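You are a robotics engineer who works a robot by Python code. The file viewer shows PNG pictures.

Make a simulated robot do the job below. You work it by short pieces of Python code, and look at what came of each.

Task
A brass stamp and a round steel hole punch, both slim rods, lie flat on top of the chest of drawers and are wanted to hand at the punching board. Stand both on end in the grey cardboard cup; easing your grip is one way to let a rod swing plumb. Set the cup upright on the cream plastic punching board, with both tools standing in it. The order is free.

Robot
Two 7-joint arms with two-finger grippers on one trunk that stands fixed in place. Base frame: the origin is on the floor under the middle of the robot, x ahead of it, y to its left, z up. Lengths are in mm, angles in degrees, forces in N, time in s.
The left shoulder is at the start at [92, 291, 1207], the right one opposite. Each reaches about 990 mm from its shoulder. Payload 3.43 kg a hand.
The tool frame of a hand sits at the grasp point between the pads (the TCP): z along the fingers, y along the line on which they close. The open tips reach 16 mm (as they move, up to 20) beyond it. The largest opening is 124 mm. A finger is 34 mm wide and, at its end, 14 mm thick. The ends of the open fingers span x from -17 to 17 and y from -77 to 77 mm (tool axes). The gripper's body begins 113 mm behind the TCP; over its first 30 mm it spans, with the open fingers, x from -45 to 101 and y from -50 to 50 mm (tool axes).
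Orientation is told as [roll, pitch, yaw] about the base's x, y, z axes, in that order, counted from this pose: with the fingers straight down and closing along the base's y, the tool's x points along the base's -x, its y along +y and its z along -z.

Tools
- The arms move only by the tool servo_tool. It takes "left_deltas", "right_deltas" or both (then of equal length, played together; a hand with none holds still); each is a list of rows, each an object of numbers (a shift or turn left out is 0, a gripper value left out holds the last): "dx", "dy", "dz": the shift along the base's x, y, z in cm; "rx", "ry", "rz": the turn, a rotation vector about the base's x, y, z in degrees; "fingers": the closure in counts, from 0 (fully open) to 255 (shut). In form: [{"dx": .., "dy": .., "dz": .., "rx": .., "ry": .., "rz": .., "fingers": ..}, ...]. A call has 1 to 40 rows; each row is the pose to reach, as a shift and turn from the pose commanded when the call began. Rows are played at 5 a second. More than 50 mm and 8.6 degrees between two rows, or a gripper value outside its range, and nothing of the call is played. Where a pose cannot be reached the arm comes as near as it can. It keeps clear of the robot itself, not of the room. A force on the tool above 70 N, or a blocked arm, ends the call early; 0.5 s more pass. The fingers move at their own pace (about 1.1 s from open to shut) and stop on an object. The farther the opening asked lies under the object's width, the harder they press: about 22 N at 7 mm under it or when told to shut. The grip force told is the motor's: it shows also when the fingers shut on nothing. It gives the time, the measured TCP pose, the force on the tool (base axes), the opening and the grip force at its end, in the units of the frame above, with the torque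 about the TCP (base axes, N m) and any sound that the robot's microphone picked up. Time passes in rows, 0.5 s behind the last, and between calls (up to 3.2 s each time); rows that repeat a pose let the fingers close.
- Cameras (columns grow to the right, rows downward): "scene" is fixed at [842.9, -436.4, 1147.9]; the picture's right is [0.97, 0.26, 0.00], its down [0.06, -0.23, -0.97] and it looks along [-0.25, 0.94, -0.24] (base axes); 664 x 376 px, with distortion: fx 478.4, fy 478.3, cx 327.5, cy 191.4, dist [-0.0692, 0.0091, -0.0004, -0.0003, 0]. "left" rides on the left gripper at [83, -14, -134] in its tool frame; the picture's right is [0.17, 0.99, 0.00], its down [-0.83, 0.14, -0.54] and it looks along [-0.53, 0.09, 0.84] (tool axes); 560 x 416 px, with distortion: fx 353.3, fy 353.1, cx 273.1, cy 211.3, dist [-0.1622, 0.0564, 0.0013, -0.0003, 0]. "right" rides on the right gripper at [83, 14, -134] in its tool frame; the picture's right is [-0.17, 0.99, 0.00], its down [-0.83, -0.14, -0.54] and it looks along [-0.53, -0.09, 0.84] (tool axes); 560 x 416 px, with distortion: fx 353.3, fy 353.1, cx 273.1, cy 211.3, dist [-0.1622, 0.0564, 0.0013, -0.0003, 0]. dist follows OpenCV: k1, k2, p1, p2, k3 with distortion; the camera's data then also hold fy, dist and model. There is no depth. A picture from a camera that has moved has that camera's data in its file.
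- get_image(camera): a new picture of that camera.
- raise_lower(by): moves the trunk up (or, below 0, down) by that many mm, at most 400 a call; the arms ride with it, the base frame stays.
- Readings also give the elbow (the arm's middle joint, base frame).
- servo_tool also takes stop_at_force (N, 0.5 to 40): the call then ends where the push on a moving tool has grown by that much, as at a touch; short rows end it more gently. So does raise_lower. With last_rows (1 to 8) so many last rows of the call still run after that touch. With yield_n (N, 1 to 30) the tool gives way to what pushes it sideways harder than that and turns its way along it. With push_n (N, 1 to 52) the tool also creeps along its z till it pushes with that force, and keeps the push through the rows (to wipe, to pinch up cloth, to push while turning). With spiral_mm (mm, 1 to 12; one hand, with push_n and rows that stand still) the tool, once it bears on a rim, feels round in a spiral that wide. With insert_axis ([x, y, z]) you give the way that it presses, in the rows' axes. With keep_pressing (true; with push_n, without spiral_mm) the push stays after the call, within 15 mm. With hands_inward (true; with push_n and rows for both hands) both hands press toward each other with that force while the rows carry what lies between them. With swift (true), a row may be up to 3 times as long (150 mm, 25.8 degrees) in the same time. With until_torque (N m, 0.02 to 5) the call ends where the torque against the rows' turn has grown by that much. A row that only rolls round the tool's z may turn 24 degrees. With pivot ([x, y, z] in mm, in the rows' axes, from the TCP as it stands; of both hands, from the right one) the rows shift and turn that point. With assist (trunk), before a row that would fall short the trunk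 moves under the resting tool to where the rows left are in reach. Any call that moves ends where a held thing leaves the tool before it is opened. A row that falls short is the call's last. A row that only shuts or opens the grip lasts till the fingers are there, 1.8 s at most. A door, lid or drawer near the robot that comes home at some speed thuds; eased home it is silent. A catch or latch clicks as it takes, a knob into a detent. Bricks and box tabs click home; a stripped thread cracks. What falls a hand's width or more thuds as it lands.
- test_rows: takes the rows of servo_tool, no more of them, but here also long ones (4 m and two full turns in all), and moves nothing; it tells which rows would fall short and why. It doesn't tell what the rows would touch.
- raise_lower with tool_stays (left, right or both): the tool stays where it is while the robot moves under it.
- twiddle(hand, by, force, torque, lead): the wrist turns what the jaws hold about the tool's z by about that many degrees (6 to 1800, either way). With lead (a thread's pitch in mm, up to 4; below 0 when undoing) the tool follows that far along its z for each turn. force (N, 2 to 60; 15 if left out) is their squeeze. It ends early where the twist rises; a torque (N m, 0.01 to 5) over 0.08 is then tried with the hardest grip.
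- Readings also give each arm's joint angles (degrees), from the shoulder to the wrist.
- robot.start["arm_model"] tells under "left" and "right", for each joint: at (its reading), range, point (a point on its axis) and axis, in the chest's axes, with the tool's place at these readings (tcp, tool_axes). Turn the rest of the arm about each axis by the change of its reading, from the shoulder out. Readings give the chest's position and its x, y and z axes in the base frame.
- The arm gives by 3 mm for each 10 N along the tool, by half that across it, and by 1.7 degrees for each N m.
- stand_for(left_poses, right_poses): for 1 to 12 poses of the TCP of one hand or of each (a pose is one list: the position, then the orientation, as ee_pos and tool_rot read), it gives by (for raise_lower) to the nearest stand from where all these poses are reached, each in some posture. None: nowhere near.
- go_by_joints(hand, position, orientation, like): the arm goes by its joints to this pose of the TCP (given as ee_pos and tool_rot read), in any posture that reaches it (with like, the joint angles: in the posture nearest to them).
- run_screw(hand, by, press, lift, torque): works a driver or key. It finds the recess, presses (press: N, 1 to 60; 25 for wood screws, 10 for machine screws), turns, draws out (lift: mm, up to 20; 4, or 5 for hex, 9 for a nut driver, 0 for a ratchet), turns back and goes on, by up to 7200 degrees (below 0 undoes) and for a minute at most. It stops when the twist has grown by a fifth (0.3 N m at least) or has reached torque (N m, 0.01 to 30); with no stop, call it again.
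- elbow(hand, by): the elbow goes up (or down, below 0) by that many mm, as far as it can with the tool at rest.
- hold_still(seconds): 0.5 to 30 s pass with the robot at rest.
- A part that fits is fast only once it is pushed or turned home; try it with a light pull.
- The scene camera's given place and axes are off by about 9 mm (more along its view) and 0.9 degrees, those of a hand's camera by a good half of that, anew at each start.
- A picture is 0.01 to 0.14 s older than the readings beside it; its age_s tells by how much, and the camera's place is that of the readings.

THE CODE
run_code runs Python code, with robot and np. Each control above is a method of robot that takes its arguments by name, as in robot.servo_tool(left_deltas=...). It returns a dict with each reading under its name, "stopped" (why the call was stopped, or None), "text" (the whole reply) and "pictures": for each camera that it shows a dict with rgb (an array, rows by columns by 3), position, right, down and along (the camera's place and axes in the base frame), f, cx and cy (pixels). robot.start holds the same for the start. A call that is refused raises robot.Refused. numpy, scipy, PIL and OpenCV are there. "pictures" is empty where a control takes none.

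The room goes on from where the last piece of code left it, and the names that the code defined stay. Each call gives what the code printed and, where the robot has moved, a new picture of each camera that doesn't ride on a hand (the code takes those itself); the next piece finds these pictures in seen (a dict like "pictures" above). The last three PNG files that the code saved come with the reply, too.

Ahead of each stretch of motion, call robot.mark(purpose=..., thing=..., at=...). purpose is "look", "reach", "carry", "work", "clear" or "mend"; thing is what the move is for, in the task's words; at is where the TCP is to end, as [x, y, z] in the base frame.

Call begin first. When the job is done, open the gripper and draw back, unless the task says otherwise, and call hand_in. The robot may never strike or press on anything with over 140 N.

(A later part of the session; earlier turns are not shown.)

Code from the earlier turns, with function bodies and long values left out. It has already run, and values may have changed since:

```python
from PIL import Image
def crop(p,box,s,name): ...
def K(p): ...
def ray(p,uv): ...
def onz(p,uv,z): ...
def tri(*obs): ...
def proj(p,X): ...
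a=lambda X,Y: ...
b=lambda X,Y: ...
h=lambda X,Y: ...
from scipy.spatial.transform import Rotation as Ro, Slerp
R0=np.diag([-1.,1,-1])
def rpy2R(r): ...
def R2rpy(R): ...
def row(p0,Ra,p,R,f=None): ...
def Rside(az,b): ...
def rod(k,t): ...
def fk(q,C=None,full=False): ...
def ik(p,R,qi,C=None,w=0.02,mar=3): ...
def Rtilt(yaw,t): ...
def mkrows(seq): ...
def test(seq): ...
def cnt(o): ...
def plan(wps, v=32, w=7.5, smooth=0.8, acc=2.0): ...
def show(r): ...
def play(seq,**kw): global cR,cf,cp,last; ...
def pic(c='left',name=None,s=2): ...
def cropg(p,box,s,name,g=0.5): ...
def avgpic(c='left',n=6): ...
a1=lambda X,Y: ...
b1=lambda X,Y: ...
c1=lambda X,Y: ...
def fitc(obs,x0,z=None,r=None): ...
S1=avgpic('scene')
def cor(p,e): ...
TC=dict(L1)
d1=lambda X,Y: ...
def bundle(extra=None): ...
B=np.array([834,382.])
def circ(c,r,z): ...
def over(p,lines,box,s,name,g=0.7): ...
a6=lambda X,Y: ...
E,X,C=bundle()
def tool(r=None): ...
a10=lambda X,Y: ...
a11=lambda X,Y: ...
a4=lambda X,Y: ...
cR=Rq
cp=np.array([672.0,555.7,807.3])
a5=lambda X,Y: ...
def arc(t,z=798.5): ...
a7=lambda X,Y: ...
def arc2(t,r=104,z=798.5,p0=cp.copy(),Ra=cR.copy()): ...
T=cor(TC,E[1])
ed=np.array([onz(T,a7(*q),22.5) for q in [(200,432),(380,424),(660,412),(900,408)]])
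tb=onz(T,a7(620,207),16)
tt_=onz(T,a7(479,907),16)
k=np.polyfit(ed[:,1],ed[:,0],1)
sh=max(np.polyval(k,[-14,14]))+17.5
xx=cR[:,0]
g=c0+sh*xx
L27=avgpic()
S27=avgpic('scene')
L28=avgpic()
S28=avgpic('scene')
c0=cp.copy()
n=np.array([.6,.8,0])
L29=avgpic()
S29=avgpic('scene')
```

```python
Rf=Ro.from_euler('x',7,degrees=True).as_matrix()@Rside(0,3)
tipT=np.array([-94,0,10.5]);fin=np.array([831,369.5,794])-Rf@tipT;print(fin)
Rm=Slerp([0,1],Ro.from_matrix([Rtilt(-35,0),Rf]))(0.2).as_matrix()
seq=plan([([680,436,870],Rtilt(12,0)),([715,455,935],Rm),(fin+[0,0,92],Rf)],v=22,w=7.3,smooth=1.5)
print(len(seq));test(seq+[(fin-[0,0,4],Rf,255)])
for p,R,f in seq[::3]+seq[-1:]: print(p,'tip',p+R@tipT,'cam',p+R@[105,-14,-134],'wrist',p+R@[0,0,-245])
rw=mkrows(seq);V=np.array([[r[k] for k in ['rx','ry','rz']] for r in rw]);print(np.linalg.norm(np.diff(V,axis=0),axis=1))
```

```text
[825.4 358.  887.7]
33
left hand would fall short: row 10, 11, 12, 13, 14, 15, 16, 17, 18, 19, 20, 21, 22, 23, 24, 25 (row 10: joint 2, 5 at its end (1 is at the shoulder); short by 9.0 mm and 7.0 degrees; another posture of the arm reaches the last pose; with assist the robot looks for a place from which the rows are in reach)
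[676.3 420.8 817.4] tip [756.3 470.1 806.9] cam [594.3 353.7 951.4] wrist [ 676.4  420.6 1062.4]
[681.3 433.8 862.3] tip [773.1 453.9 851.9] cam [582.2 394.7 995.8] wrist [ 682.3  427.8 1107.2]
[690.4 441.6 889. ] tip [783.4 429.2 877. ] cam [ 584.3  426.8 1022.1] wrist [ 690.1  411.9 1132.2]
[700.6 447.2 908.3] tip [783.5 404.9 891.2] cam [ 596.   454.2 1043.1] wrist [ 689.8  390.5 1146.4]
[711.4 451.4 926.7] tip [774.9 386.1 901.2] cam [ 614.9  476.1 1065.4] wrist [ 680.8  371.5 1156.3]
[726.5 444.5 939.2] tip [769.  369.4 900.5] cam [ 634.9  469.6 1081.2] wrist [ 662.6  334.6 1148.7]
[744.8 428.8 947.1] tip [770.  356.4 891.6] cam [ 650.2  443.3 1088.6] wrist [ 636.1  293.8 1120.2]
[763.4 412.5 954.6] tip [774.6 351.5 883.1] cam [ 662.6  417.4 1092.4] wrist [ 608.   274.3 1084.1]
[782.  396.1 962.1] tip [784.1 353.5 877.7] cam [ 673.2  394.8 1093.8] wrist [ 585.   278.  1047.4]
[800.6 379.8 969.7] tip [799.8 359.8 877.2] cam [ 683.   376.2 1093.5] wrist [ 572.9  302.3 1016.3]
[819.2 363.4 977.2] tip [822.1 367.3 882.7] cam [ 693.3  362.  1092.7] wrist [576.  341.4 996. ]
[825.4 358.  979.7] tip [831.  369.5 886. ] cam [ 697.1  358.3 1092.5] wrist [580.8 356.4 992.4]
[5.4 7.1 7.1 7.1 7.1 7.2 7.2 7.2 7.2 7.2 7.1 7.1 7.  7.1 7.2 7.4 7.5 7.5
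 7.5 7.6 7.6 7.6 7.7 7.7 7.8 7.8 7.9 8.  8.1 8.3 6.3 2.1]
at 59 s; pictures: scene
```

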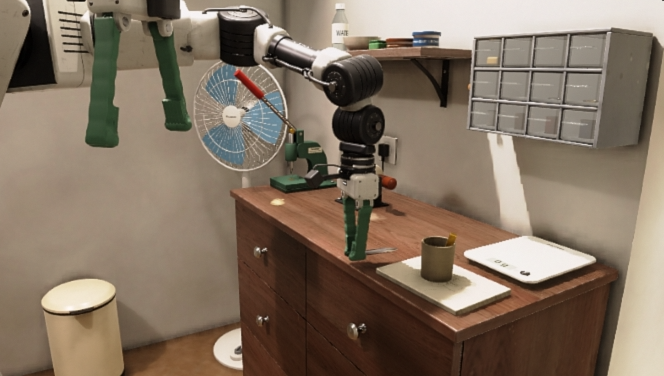

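```python
Rpr=lambda yaw,pit: Ro.from_euler('y',-pit,degrees=True).as_matrix()@Ro.from_euler('z',yaw,degrees=True).as_matrix()@R0
seq=plan([([684,432,865],Rpr(8,3)),([705,440,905],Rpr(-35,15)),([735,430,935],Rpr(-80,35)),([770,410,960],Rpr(-120,56)),([800,382,975],Rpr(-155,73)),(fin+[0,0,92],Rf)],v=22,w=7.3,smooth=1.5)
tx=robot.test_rows(left_deltas=mkrows(seq+[(fin-[0,0,4],Rf,255)]))['text'];print(len(seq),tx)
for p,R,f in seq[::3]+seq[-1:]: print(p,'tip',p+R@tipT,'cam',p+R@[105,-14,-134],'wrist',p+R@[0,0,-245])
rw=mkrows(seq);V=np.array([[r[k] for k in ['rx','ry','rz']] for r in rw]);print(np.linalg.norm(np.diff(V,axis=0),axis=1))
tips=np.array([p+R@tipT for p,R,f in seq]);near=np.linalg.norm(tips[:,:2]-B,axis=1)<50
if tx.startswith('every') and tips[near,2].min()>875:
    play(seq)
    L30=avgpic();over(cor(L30,E[1]),[circ(B,30.5,856)],(140,120,420,416),4,'b.png',0.6)
    p,R=tool()
    S30=avgpic('scene');over(cor(S30,E[0]),[circ(B,30.5,856),np.array([p+R@[5,0,10.5],p+R@tipT])],(370,150,490,295),7,'c.png')
```

```text
35 every row is in reach
[676.5 420.3 816.4] tip [756.6 469.6 806.3] cam [594.  353.1 950.1] wrist [ 675.6  420.1 1061.4]
[683.2 429.2 853.8] tip [775.5 448.9 848.1] cam [576.8 392.6 982.3] wrist [ 670.8  427.3 1098.5]
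[692.3 435.1 880.5] tip [785.8 420.6 882.4] cam [569.3 435.  999. ] wrist [ 659.3  430.3 1123.2]
[702.8 438.2 899.6] tip [784.8 391.8 908.1] cam [ 575.3  475.6 1006.9] wrist [ 644.1  433.6 1137.4]
[715.  436.5 914.9] tip [776.  365.  925.3] cam [ 592.   503.5 1012.7] wrist [ 624.8  428.6 1142.5]
[728.3 432.1 928.1] tip [762.9 344.2 933.4] cam [ 616.3  521.8 1020.7] wrist [ 603.7  424.9 1139. ]
[743.3 425.1 940.8] tip [752.7 331.4 931.4] cam [ 643.7  526.  1036. ] wrist [ 586.2  418.1 1128.6]
[760.  415.5 952.7] tip [750.8 326.8 921.3] cam [ 667.9  515.5 1056.3] wrist [ 572.3  408.2 1110. ]
[776.8 403.3 963.2] tip [758.2 329.4 907.1] cam [ 686.1  491.7 1077.8] wrist [ 565.1  397.7 1086.4]
[793.4 388.1 971.4] tip [776.3 337.8 893.2] cam [ 695.4  453.5 1095. ] wrist [ 564.3  382.8 1058. ]
[809.6 372.9 976.6] tip [801.7 352.2 884.7] cam [ 697.9  407.1 1101.2] wrist [ 569.8  367.7 1026.4]
[824.1 359.2 979.5] tip [828.5 368.1 885.4] cam [ 697.2  362.1 1093.7] wrist [579.6 356.9 995.2]
[825.4 358.  979.7] tip [831.  369.5 886. ] cam [ 697.1  358.3 1092.5] wrist [580.8 356.4 992.4]
[ 5.4  7.2  7.2  7.2  7.2  7.2  7.2  7.2  7.2  7.1  7.2  7.2  7.3  7.3
  7.3  7.3  7.3  7.4  7.6  7.7  7.7  7.8  8.   8.2  8.5  8.8  9.   9.3
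  9.7 10.2 10.7 11.   8.5  2.9]
stopped None {'ee_pos': [826.2, 358.6, 980.3], 'tool_rot': [-66.8, 82.7, 113.4], 'force': [0.0, 0.3, -0.7], 'torque': [0.01, 0.01, -0.01], 'opening': 9.7, 'gripper_force': 22.1, 'joint angles': [-50.1, 139.8, 32.9, 94.1, 45.2, -52.3, -89.5], 'elbow': [394.8, 526.0, 1219.4]} [75.1, 0.6, 1219.2]
   t: 66.6
   left joints allow a turn about the tool's z of: [90.0, -270.0]
cmd [825.4 358.  979.7] [-66.9  82.4 113.3] 255.0
at 67 s; pictures: scene, b.png, c.png
```

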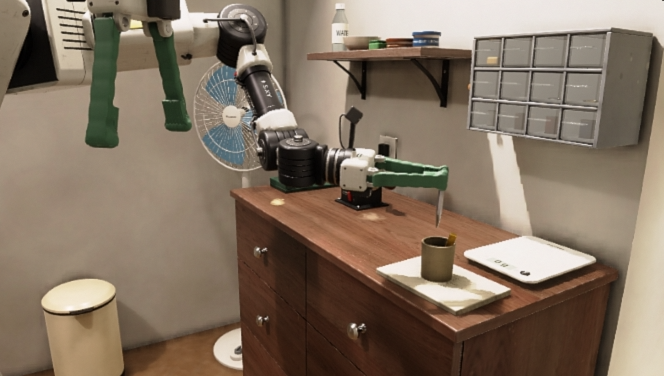

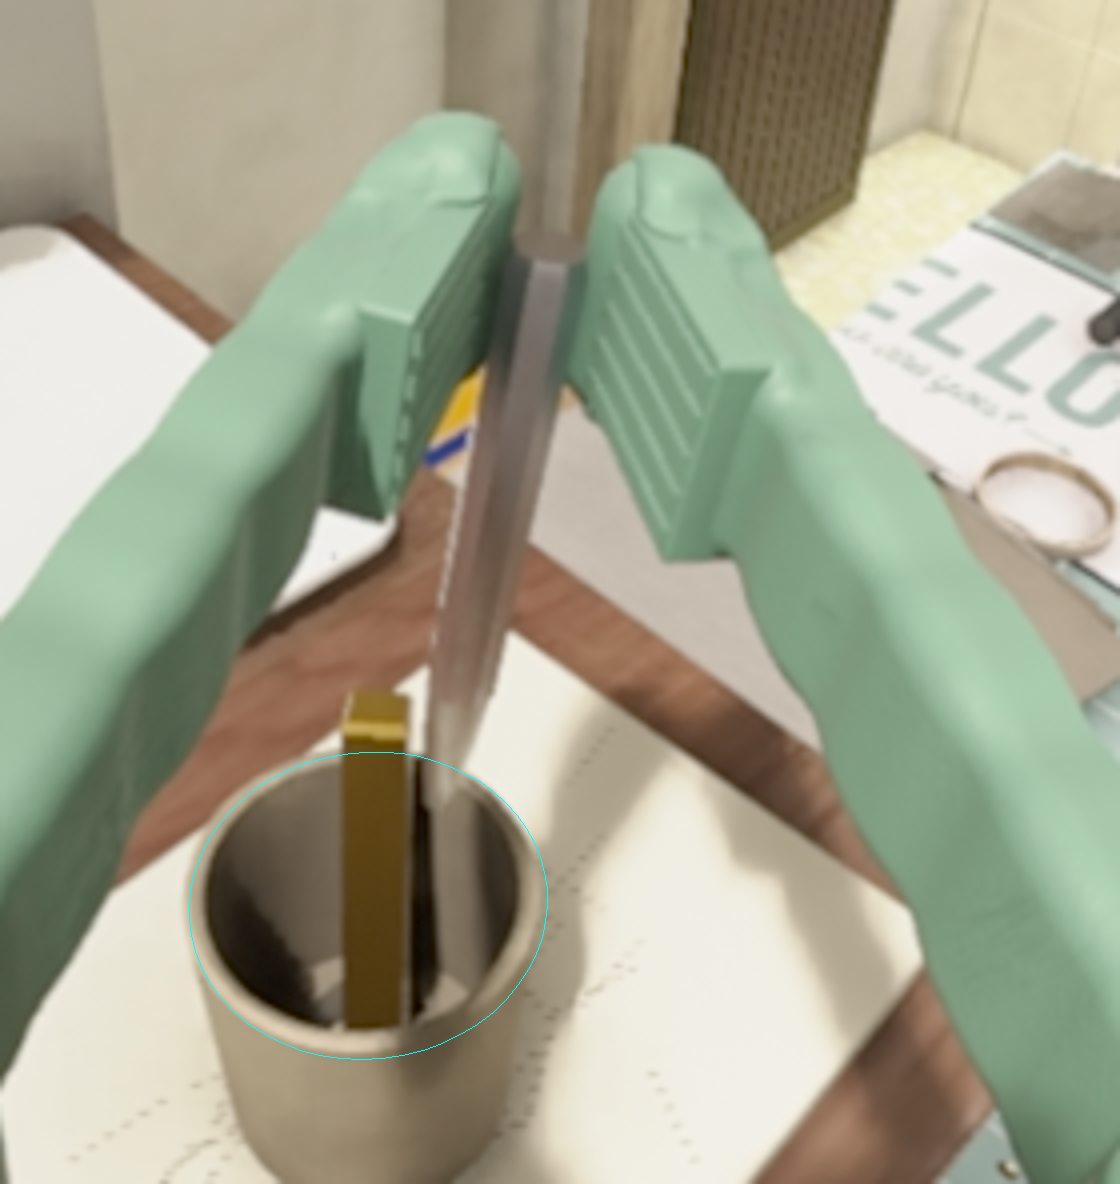

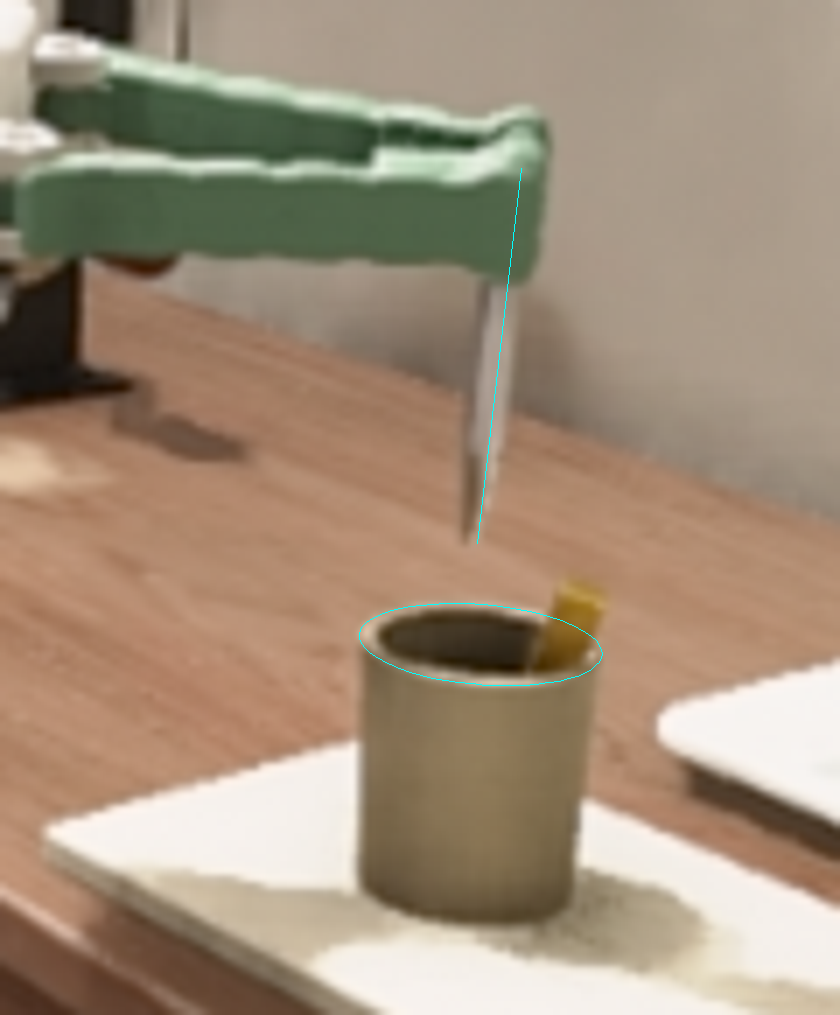

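```python
C30=cor(L30,E[1]);a8=lambda X,Y:(140+X/4-.5,120+Y/4-.5);s8=lambda X,Y:(370+X/7-.5,150+Y/7-.5)
print('tip',tri((C30,a8(437,806)),(cor(S30,E[0]),s8(469,543))),'stamp top',tri((C30,a8(377,708)),(cor(S30,E[0]),s8(582,588))),'stamp low right edge',onz(C30,a8(405,1022),800))
fin=fin+[1.2,0.3,0]
play(plan([(fin+[0,1.5,14],Rf)],v=16))
L31=avgpic();over(cor(L31,E[1]),[circ(B,30.5,856)],(140,120,420,416),4,'b.png',0.6)
p,R=tool()
S31=avgpic('scene');over(cor(S31,E[0]),[circ(B,30.5,856),np.array([p+R@[5,0,10.5],p+R@tipT])],(280,150,490,295),6,'c.png')
```

```text
tip (array([830. , 370.4, 886.4]), [0.18065859280220686, 0.18065859280205523]) stamp top (array([859. , 382.5, 873.6]), [0.9404490046143243, 0.9404490046142565]) stamp low right edge [840.7 376.8 800. ]
stopped None {'ee_pos': [826.4, 360.5, 901.7], 'tool_rot': [-67.2, 82.3, 113.0], 'force': [0.3, 0.3, -1.2], 'torque': [0.02, 0.0, -0.01], 'opening': 9.7, 'gripper_force': 22.3, 'joint angles': [-60.2, 145.0, 30.7, 83.7, 52.1, -51.9, -88.3], 'elbow': [415.2, 501.4, 1166.8]} [75.0, 0.5, 1219.3]
   t: 68.4
   left joints allow a turn about the tool's z of: [80.0, -270.0]
cmd [826.6 359.8 901.7] [-66.9  82.4 113.3] 255.0
at 68 s; pictures: scene, b.png, c.png
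```

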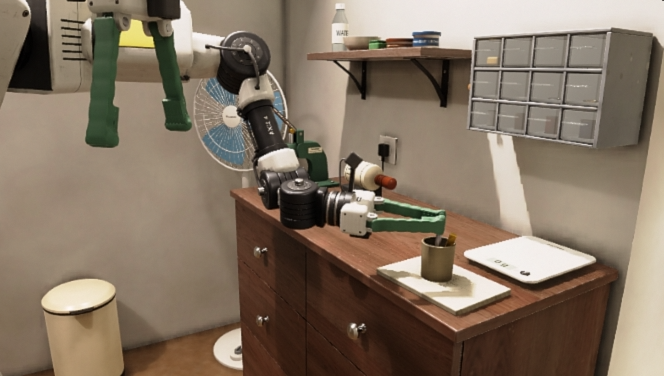

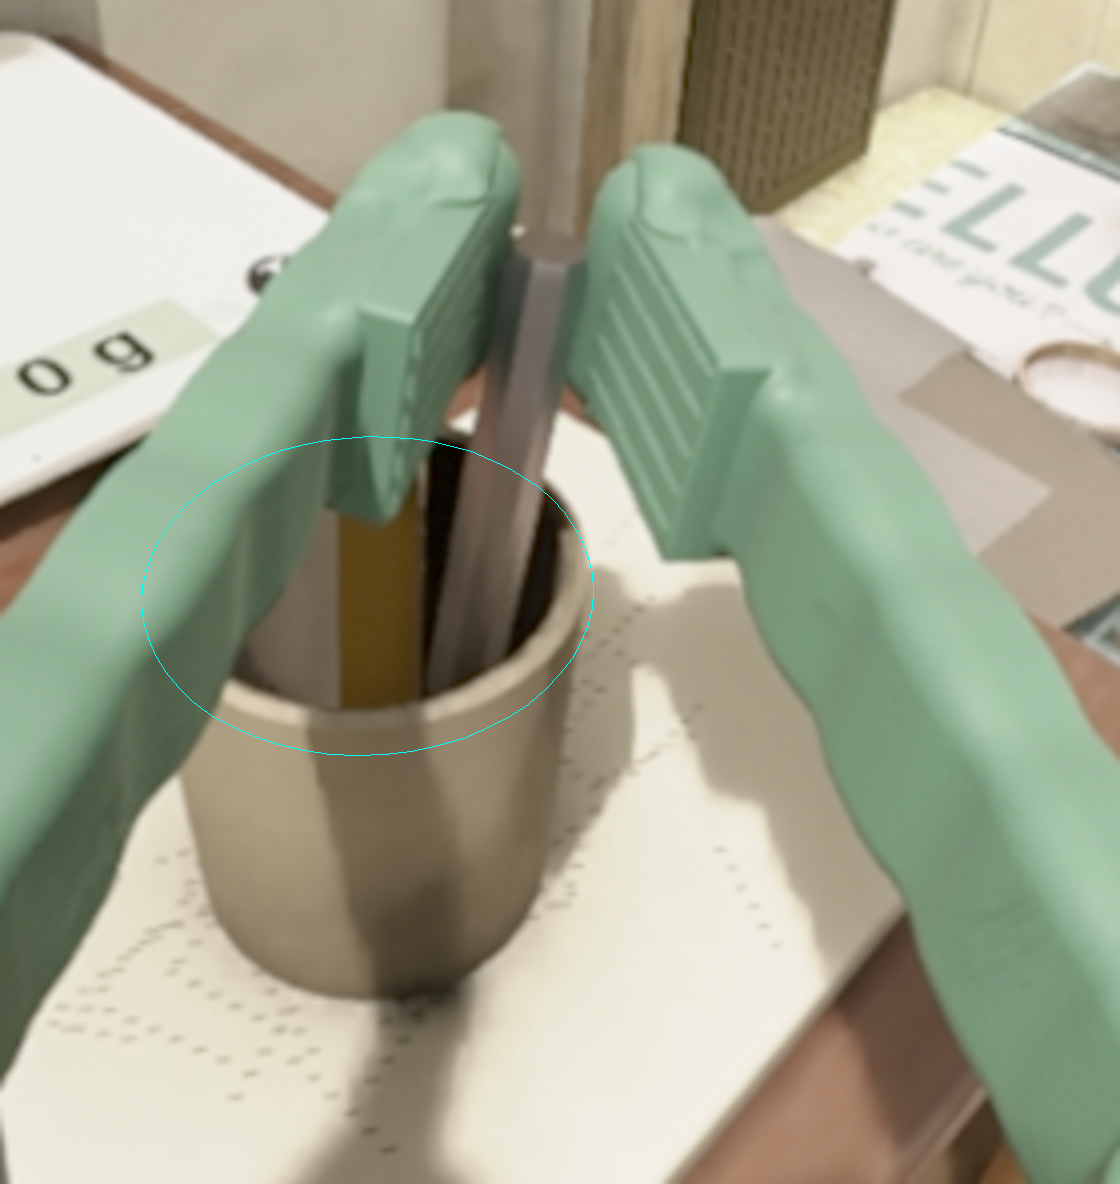

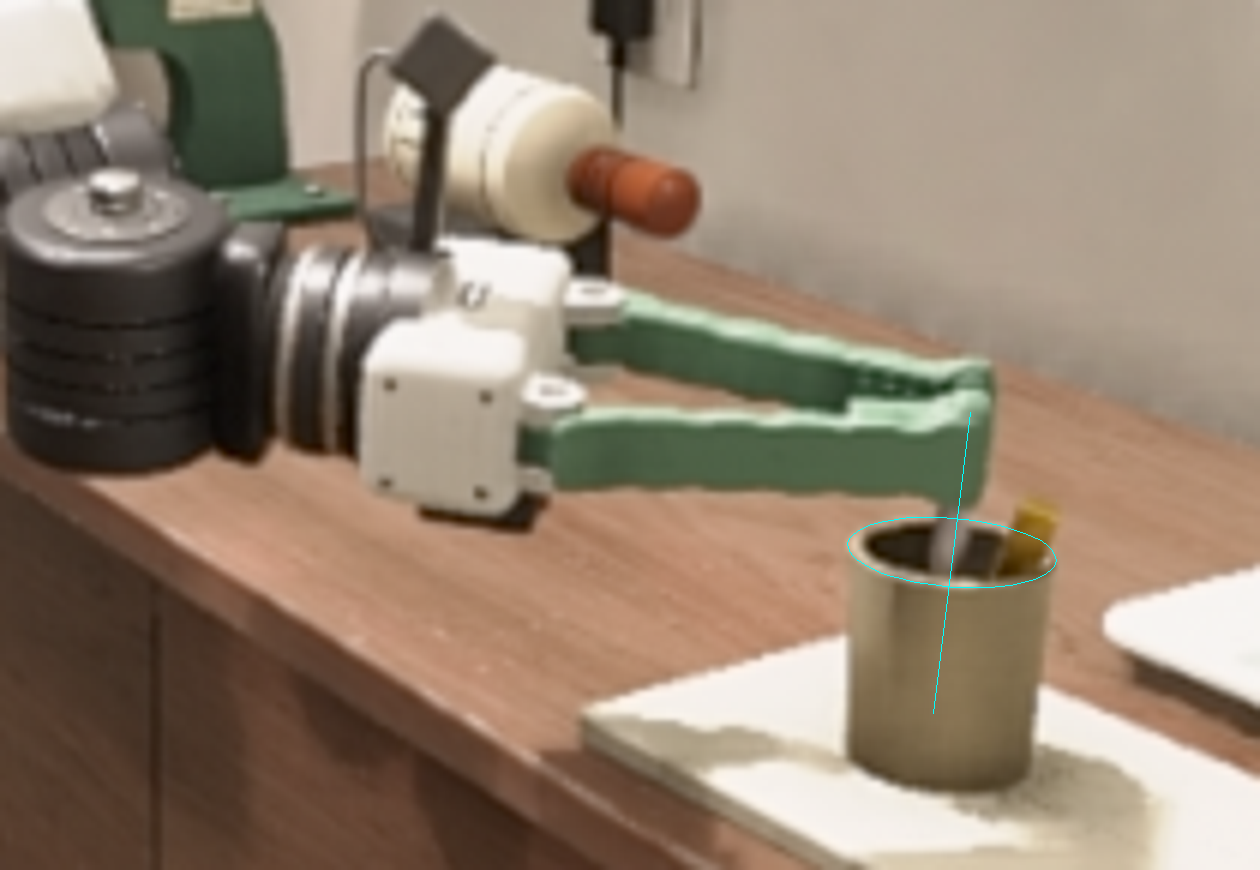

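```python
play([(fin+[0.3,max(0,z)*0.1,z],Rf,255) for z in [11,8,5.5,3.5,2,0.5,-1,-2.5,-4]],stop_at_force=1.8)
L32=avgpic();over(cor(L32,E[1]),[],(140,120,420,416),3,'b.png',0.6)
S32=avgpic('scene');over(cor(S32,E[0]),[circ(B,30.5,856),circ(B,28,790)],(405,205,470,290),10,'c.png')
```

```text
stopped stopped in row 9 (left hand): the force on the tool changed by as much as was asked; the commanded pose now lies on the row's line, as far along as the tool got {'ee_pos': [828.4, 358.9, 887.4], 'tool_rot': [-67.4, 82.4, 112.8], 'force': [-0.2, -0.3, -0.1], 'torque': [-0.05, -0.02, 0.01], 'opening': 9.7, 'gripper_force': 21.9, 'joint angles': [-62.1, 146.2, 30.8, 81.4, 52.5, -51.9, -87.4], 'elbow': [416.7, 491.8, 1152.7]} [74.9, 0.5, 1219.3]
   t: 70.7
   left joints allow a turn about the tool's z of: [80.0, -260.0]
   stopped in row 9 (left hand): the force on the tool changed by as much as was asked; the commanded pose now lies on the row's line, as far along as the tool got
cmd [828.4 358.9 887.4] [-67.4  82.4 112.8] 255
at 71 s; pictures: scene, b.png, c.png
```

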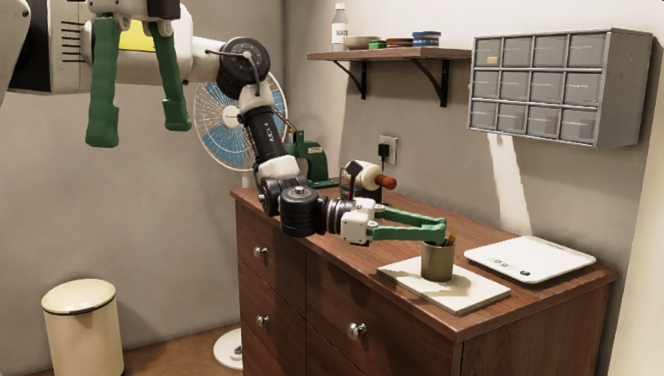

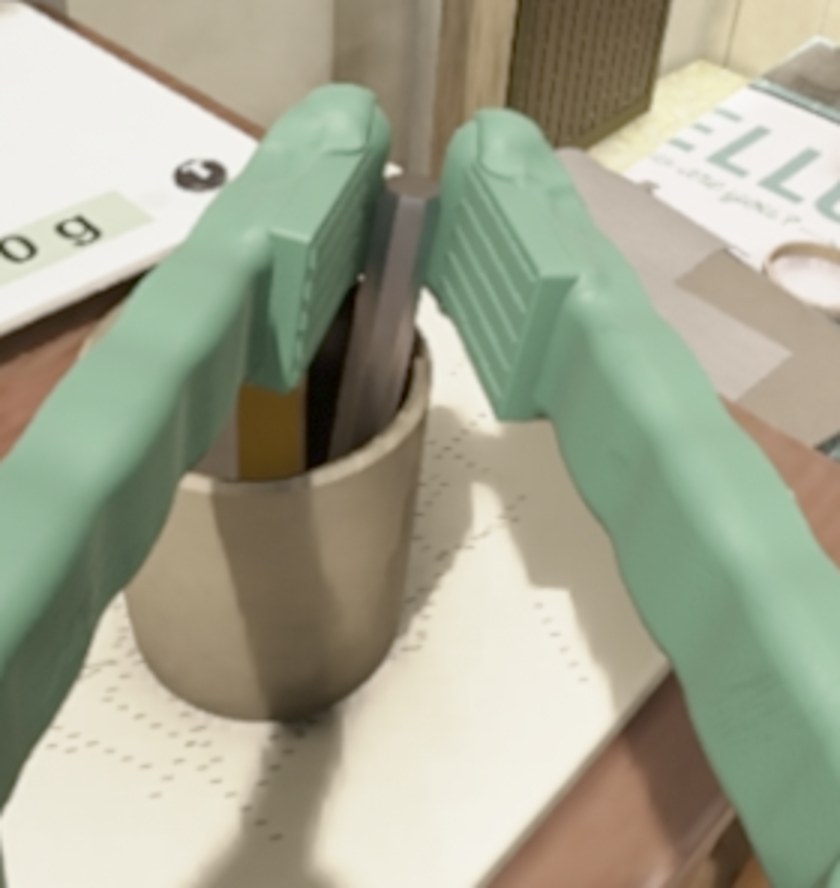

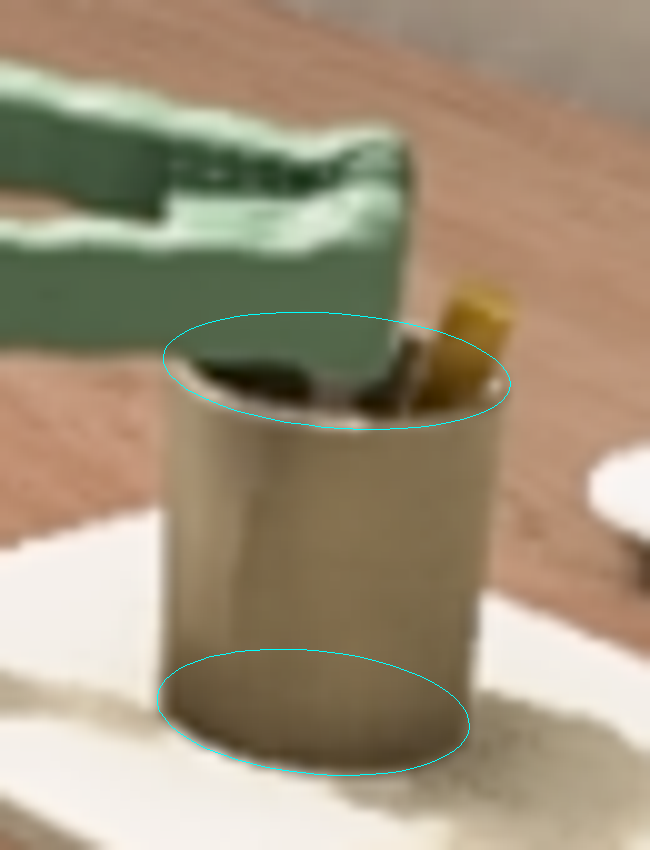

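```python
robot.mark(purpose='clear',thing='round steel hole punch',at=[720,365,1010])
cR=Rf;cp=np.array([827,358.4,887.2])
play([(cp,cR,cnt(13)),(cp,cR,cnt(18)),(cp+[0,-1,1],cR,cnt(25)),(cp+[0,-2,3],cR,cnt(34))])
L33=avgpic();over(cor(L33,E[1]),[],(140,120,420,416),3,'b.png',0.6)
S33=avgpic('scene');over(cor(S33,E[0]),[circ(B,30.5,856),circ(B,28,790)],(405,205,470,290),10,'c.png')
```

```text
stopped None {'ee_pos': [826.7, 356.2, 890.3], 'tool_rot': [-67.1, 82.3, 113.2], 'force': [0.3, 0.2, -0.7], 'torque': [0.04, 0.05, 0.0], 'opening': 34.0, 'gripper_force': 0.1, 'joint angles': [-61.7, 146.2, 30.7, 82.0, 52.5, -52.2, -87.7], 'elbow': [416.2, 492.5, 1156.0]} [74.9, 0.5, 1219.3]
   t: 72.3
   left joints allow a turn about the tool's z of: [80.0, -260.0]
cmd [827.  356.4 890.2] [-66.9  82.4 113.3] 185.08064516129033
at 72 s; pictures: scene, b.png, c.png
```

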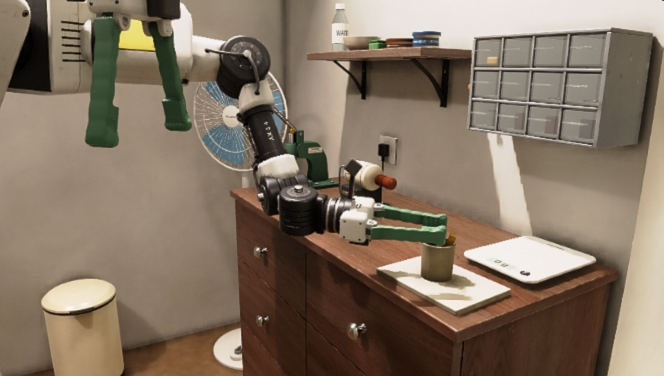

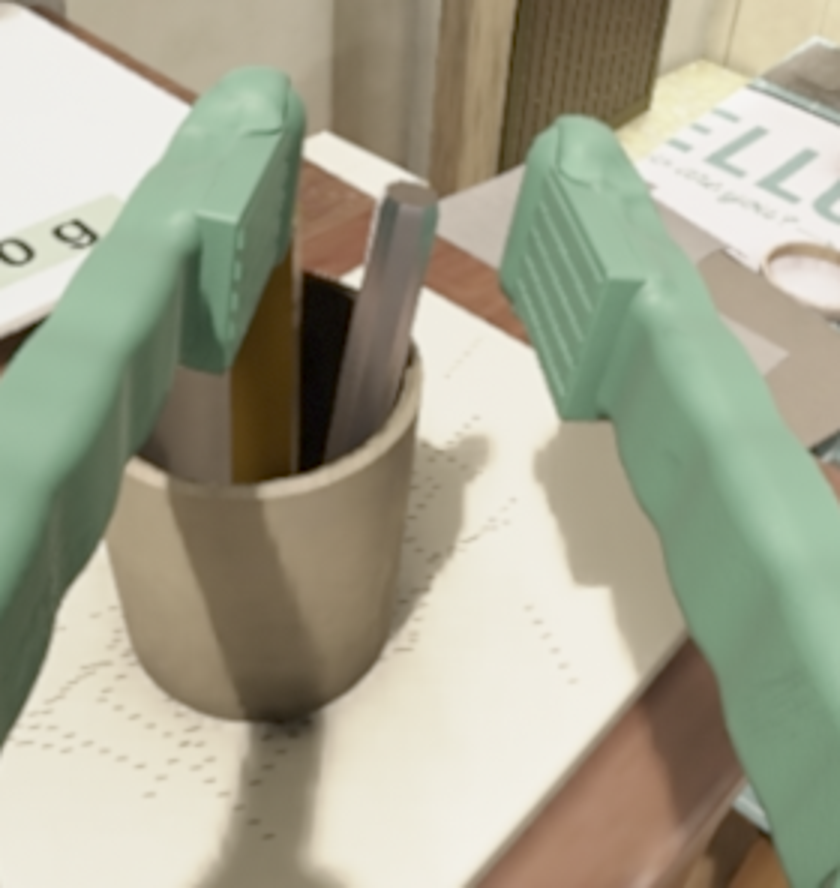

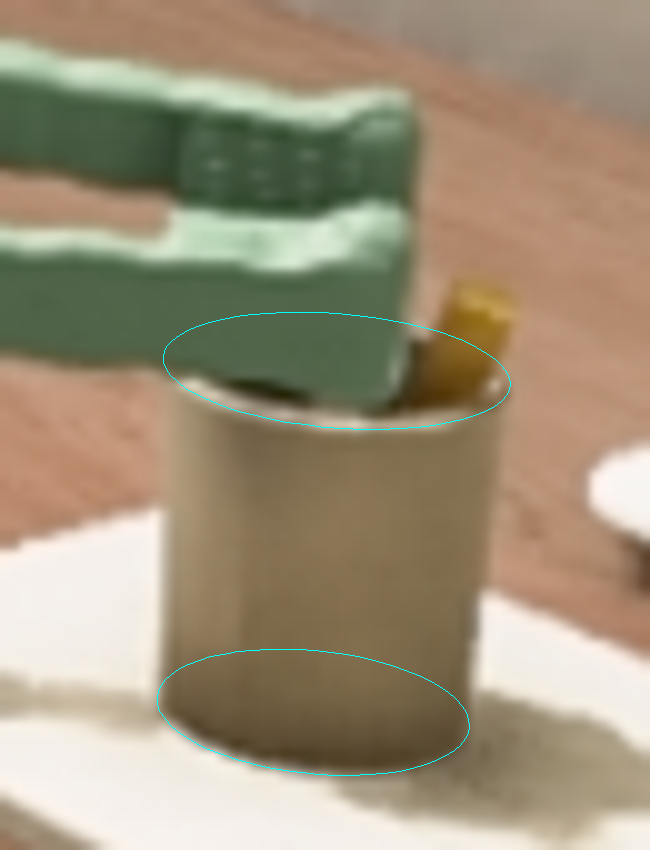

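```python
seq=plan([([805,356,915],Rf,cnt(45)),([730,372,1010],Rside(0,15),0)],v=24)
tx=robot.test_rows(left_deltas=mkrows(seq))['text'];print(tx)
if tx.startswith('every'): play(seq)
L34=avgpic();cropg(L34,(0,0,560,416),2,'b.png',0.7)
S34=avgpic('scene');cropg(S34,(350,200,530,330),6,'c.png',0.8)
d=np.abs(S34['rgb']-S1['rgb']).max(2);Image.fromarray(np.clip(d*3,0,255).astype(np.uint8)).resize((1328,752)).save('a.png')
```

```text
every row is in reach
stopped None {'ee_pos': [728.1, 372.7, 1011.7], 'tool_rot': [1.0, 75.1, -179.4], 'force': [0.3, 0.1, -0.3], 'torque': [0.03, 0.0, 0.01], 'opening': 124.1, 'gripper_force': 0.0, 'joint angles': [-33.0, 125.1, 30.6, 118.8, 22.5, -53.7, -77.8], 'elbow': [316.9, 597.8, 1280.3]} [75.0, 0.5, 1219.3]
   t: 74.5
   left joints allow a turn about the tool's z of: [110.0, -260.0]
cmd [ 730.  372. 1010.] [  0.  75. 180.] 0.0
at 74 s; pictures: scene, b.png, c.png, a.png
```

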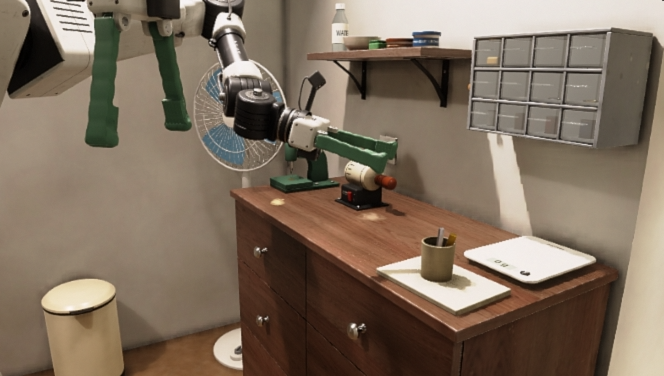

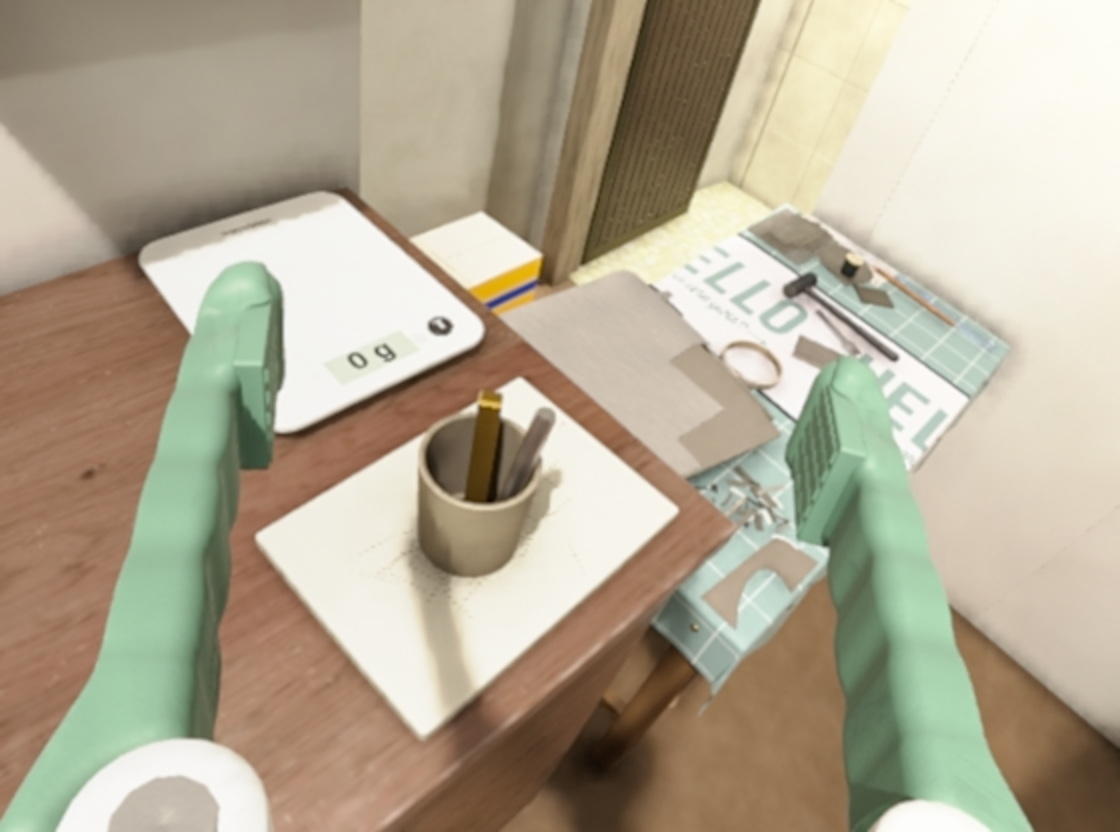

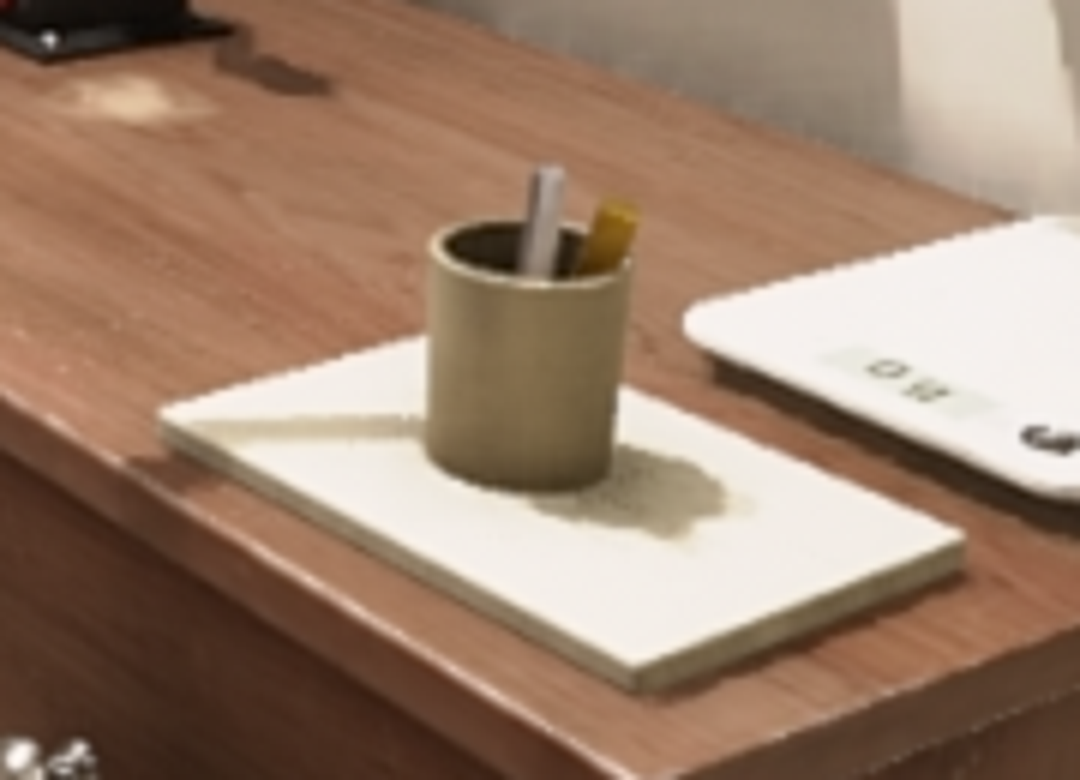

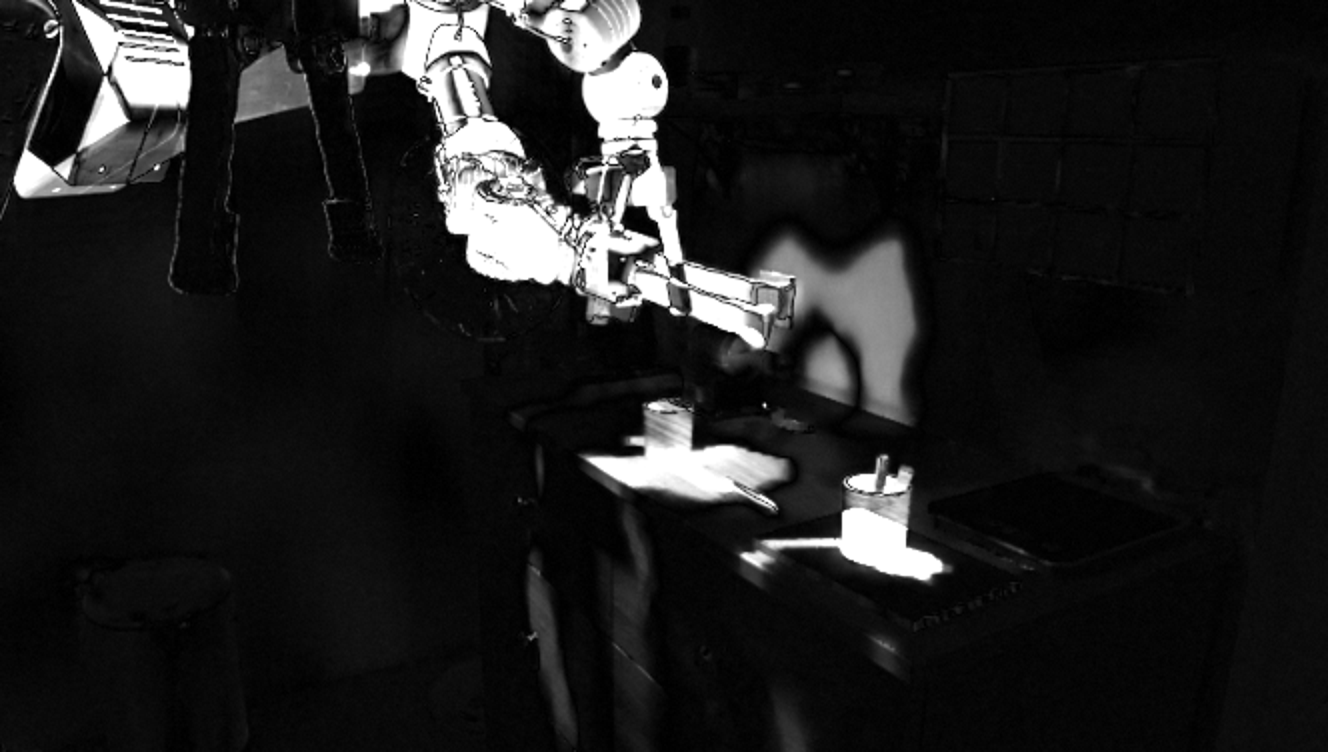

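Request:
hand_in()

```text
Handed in.
```

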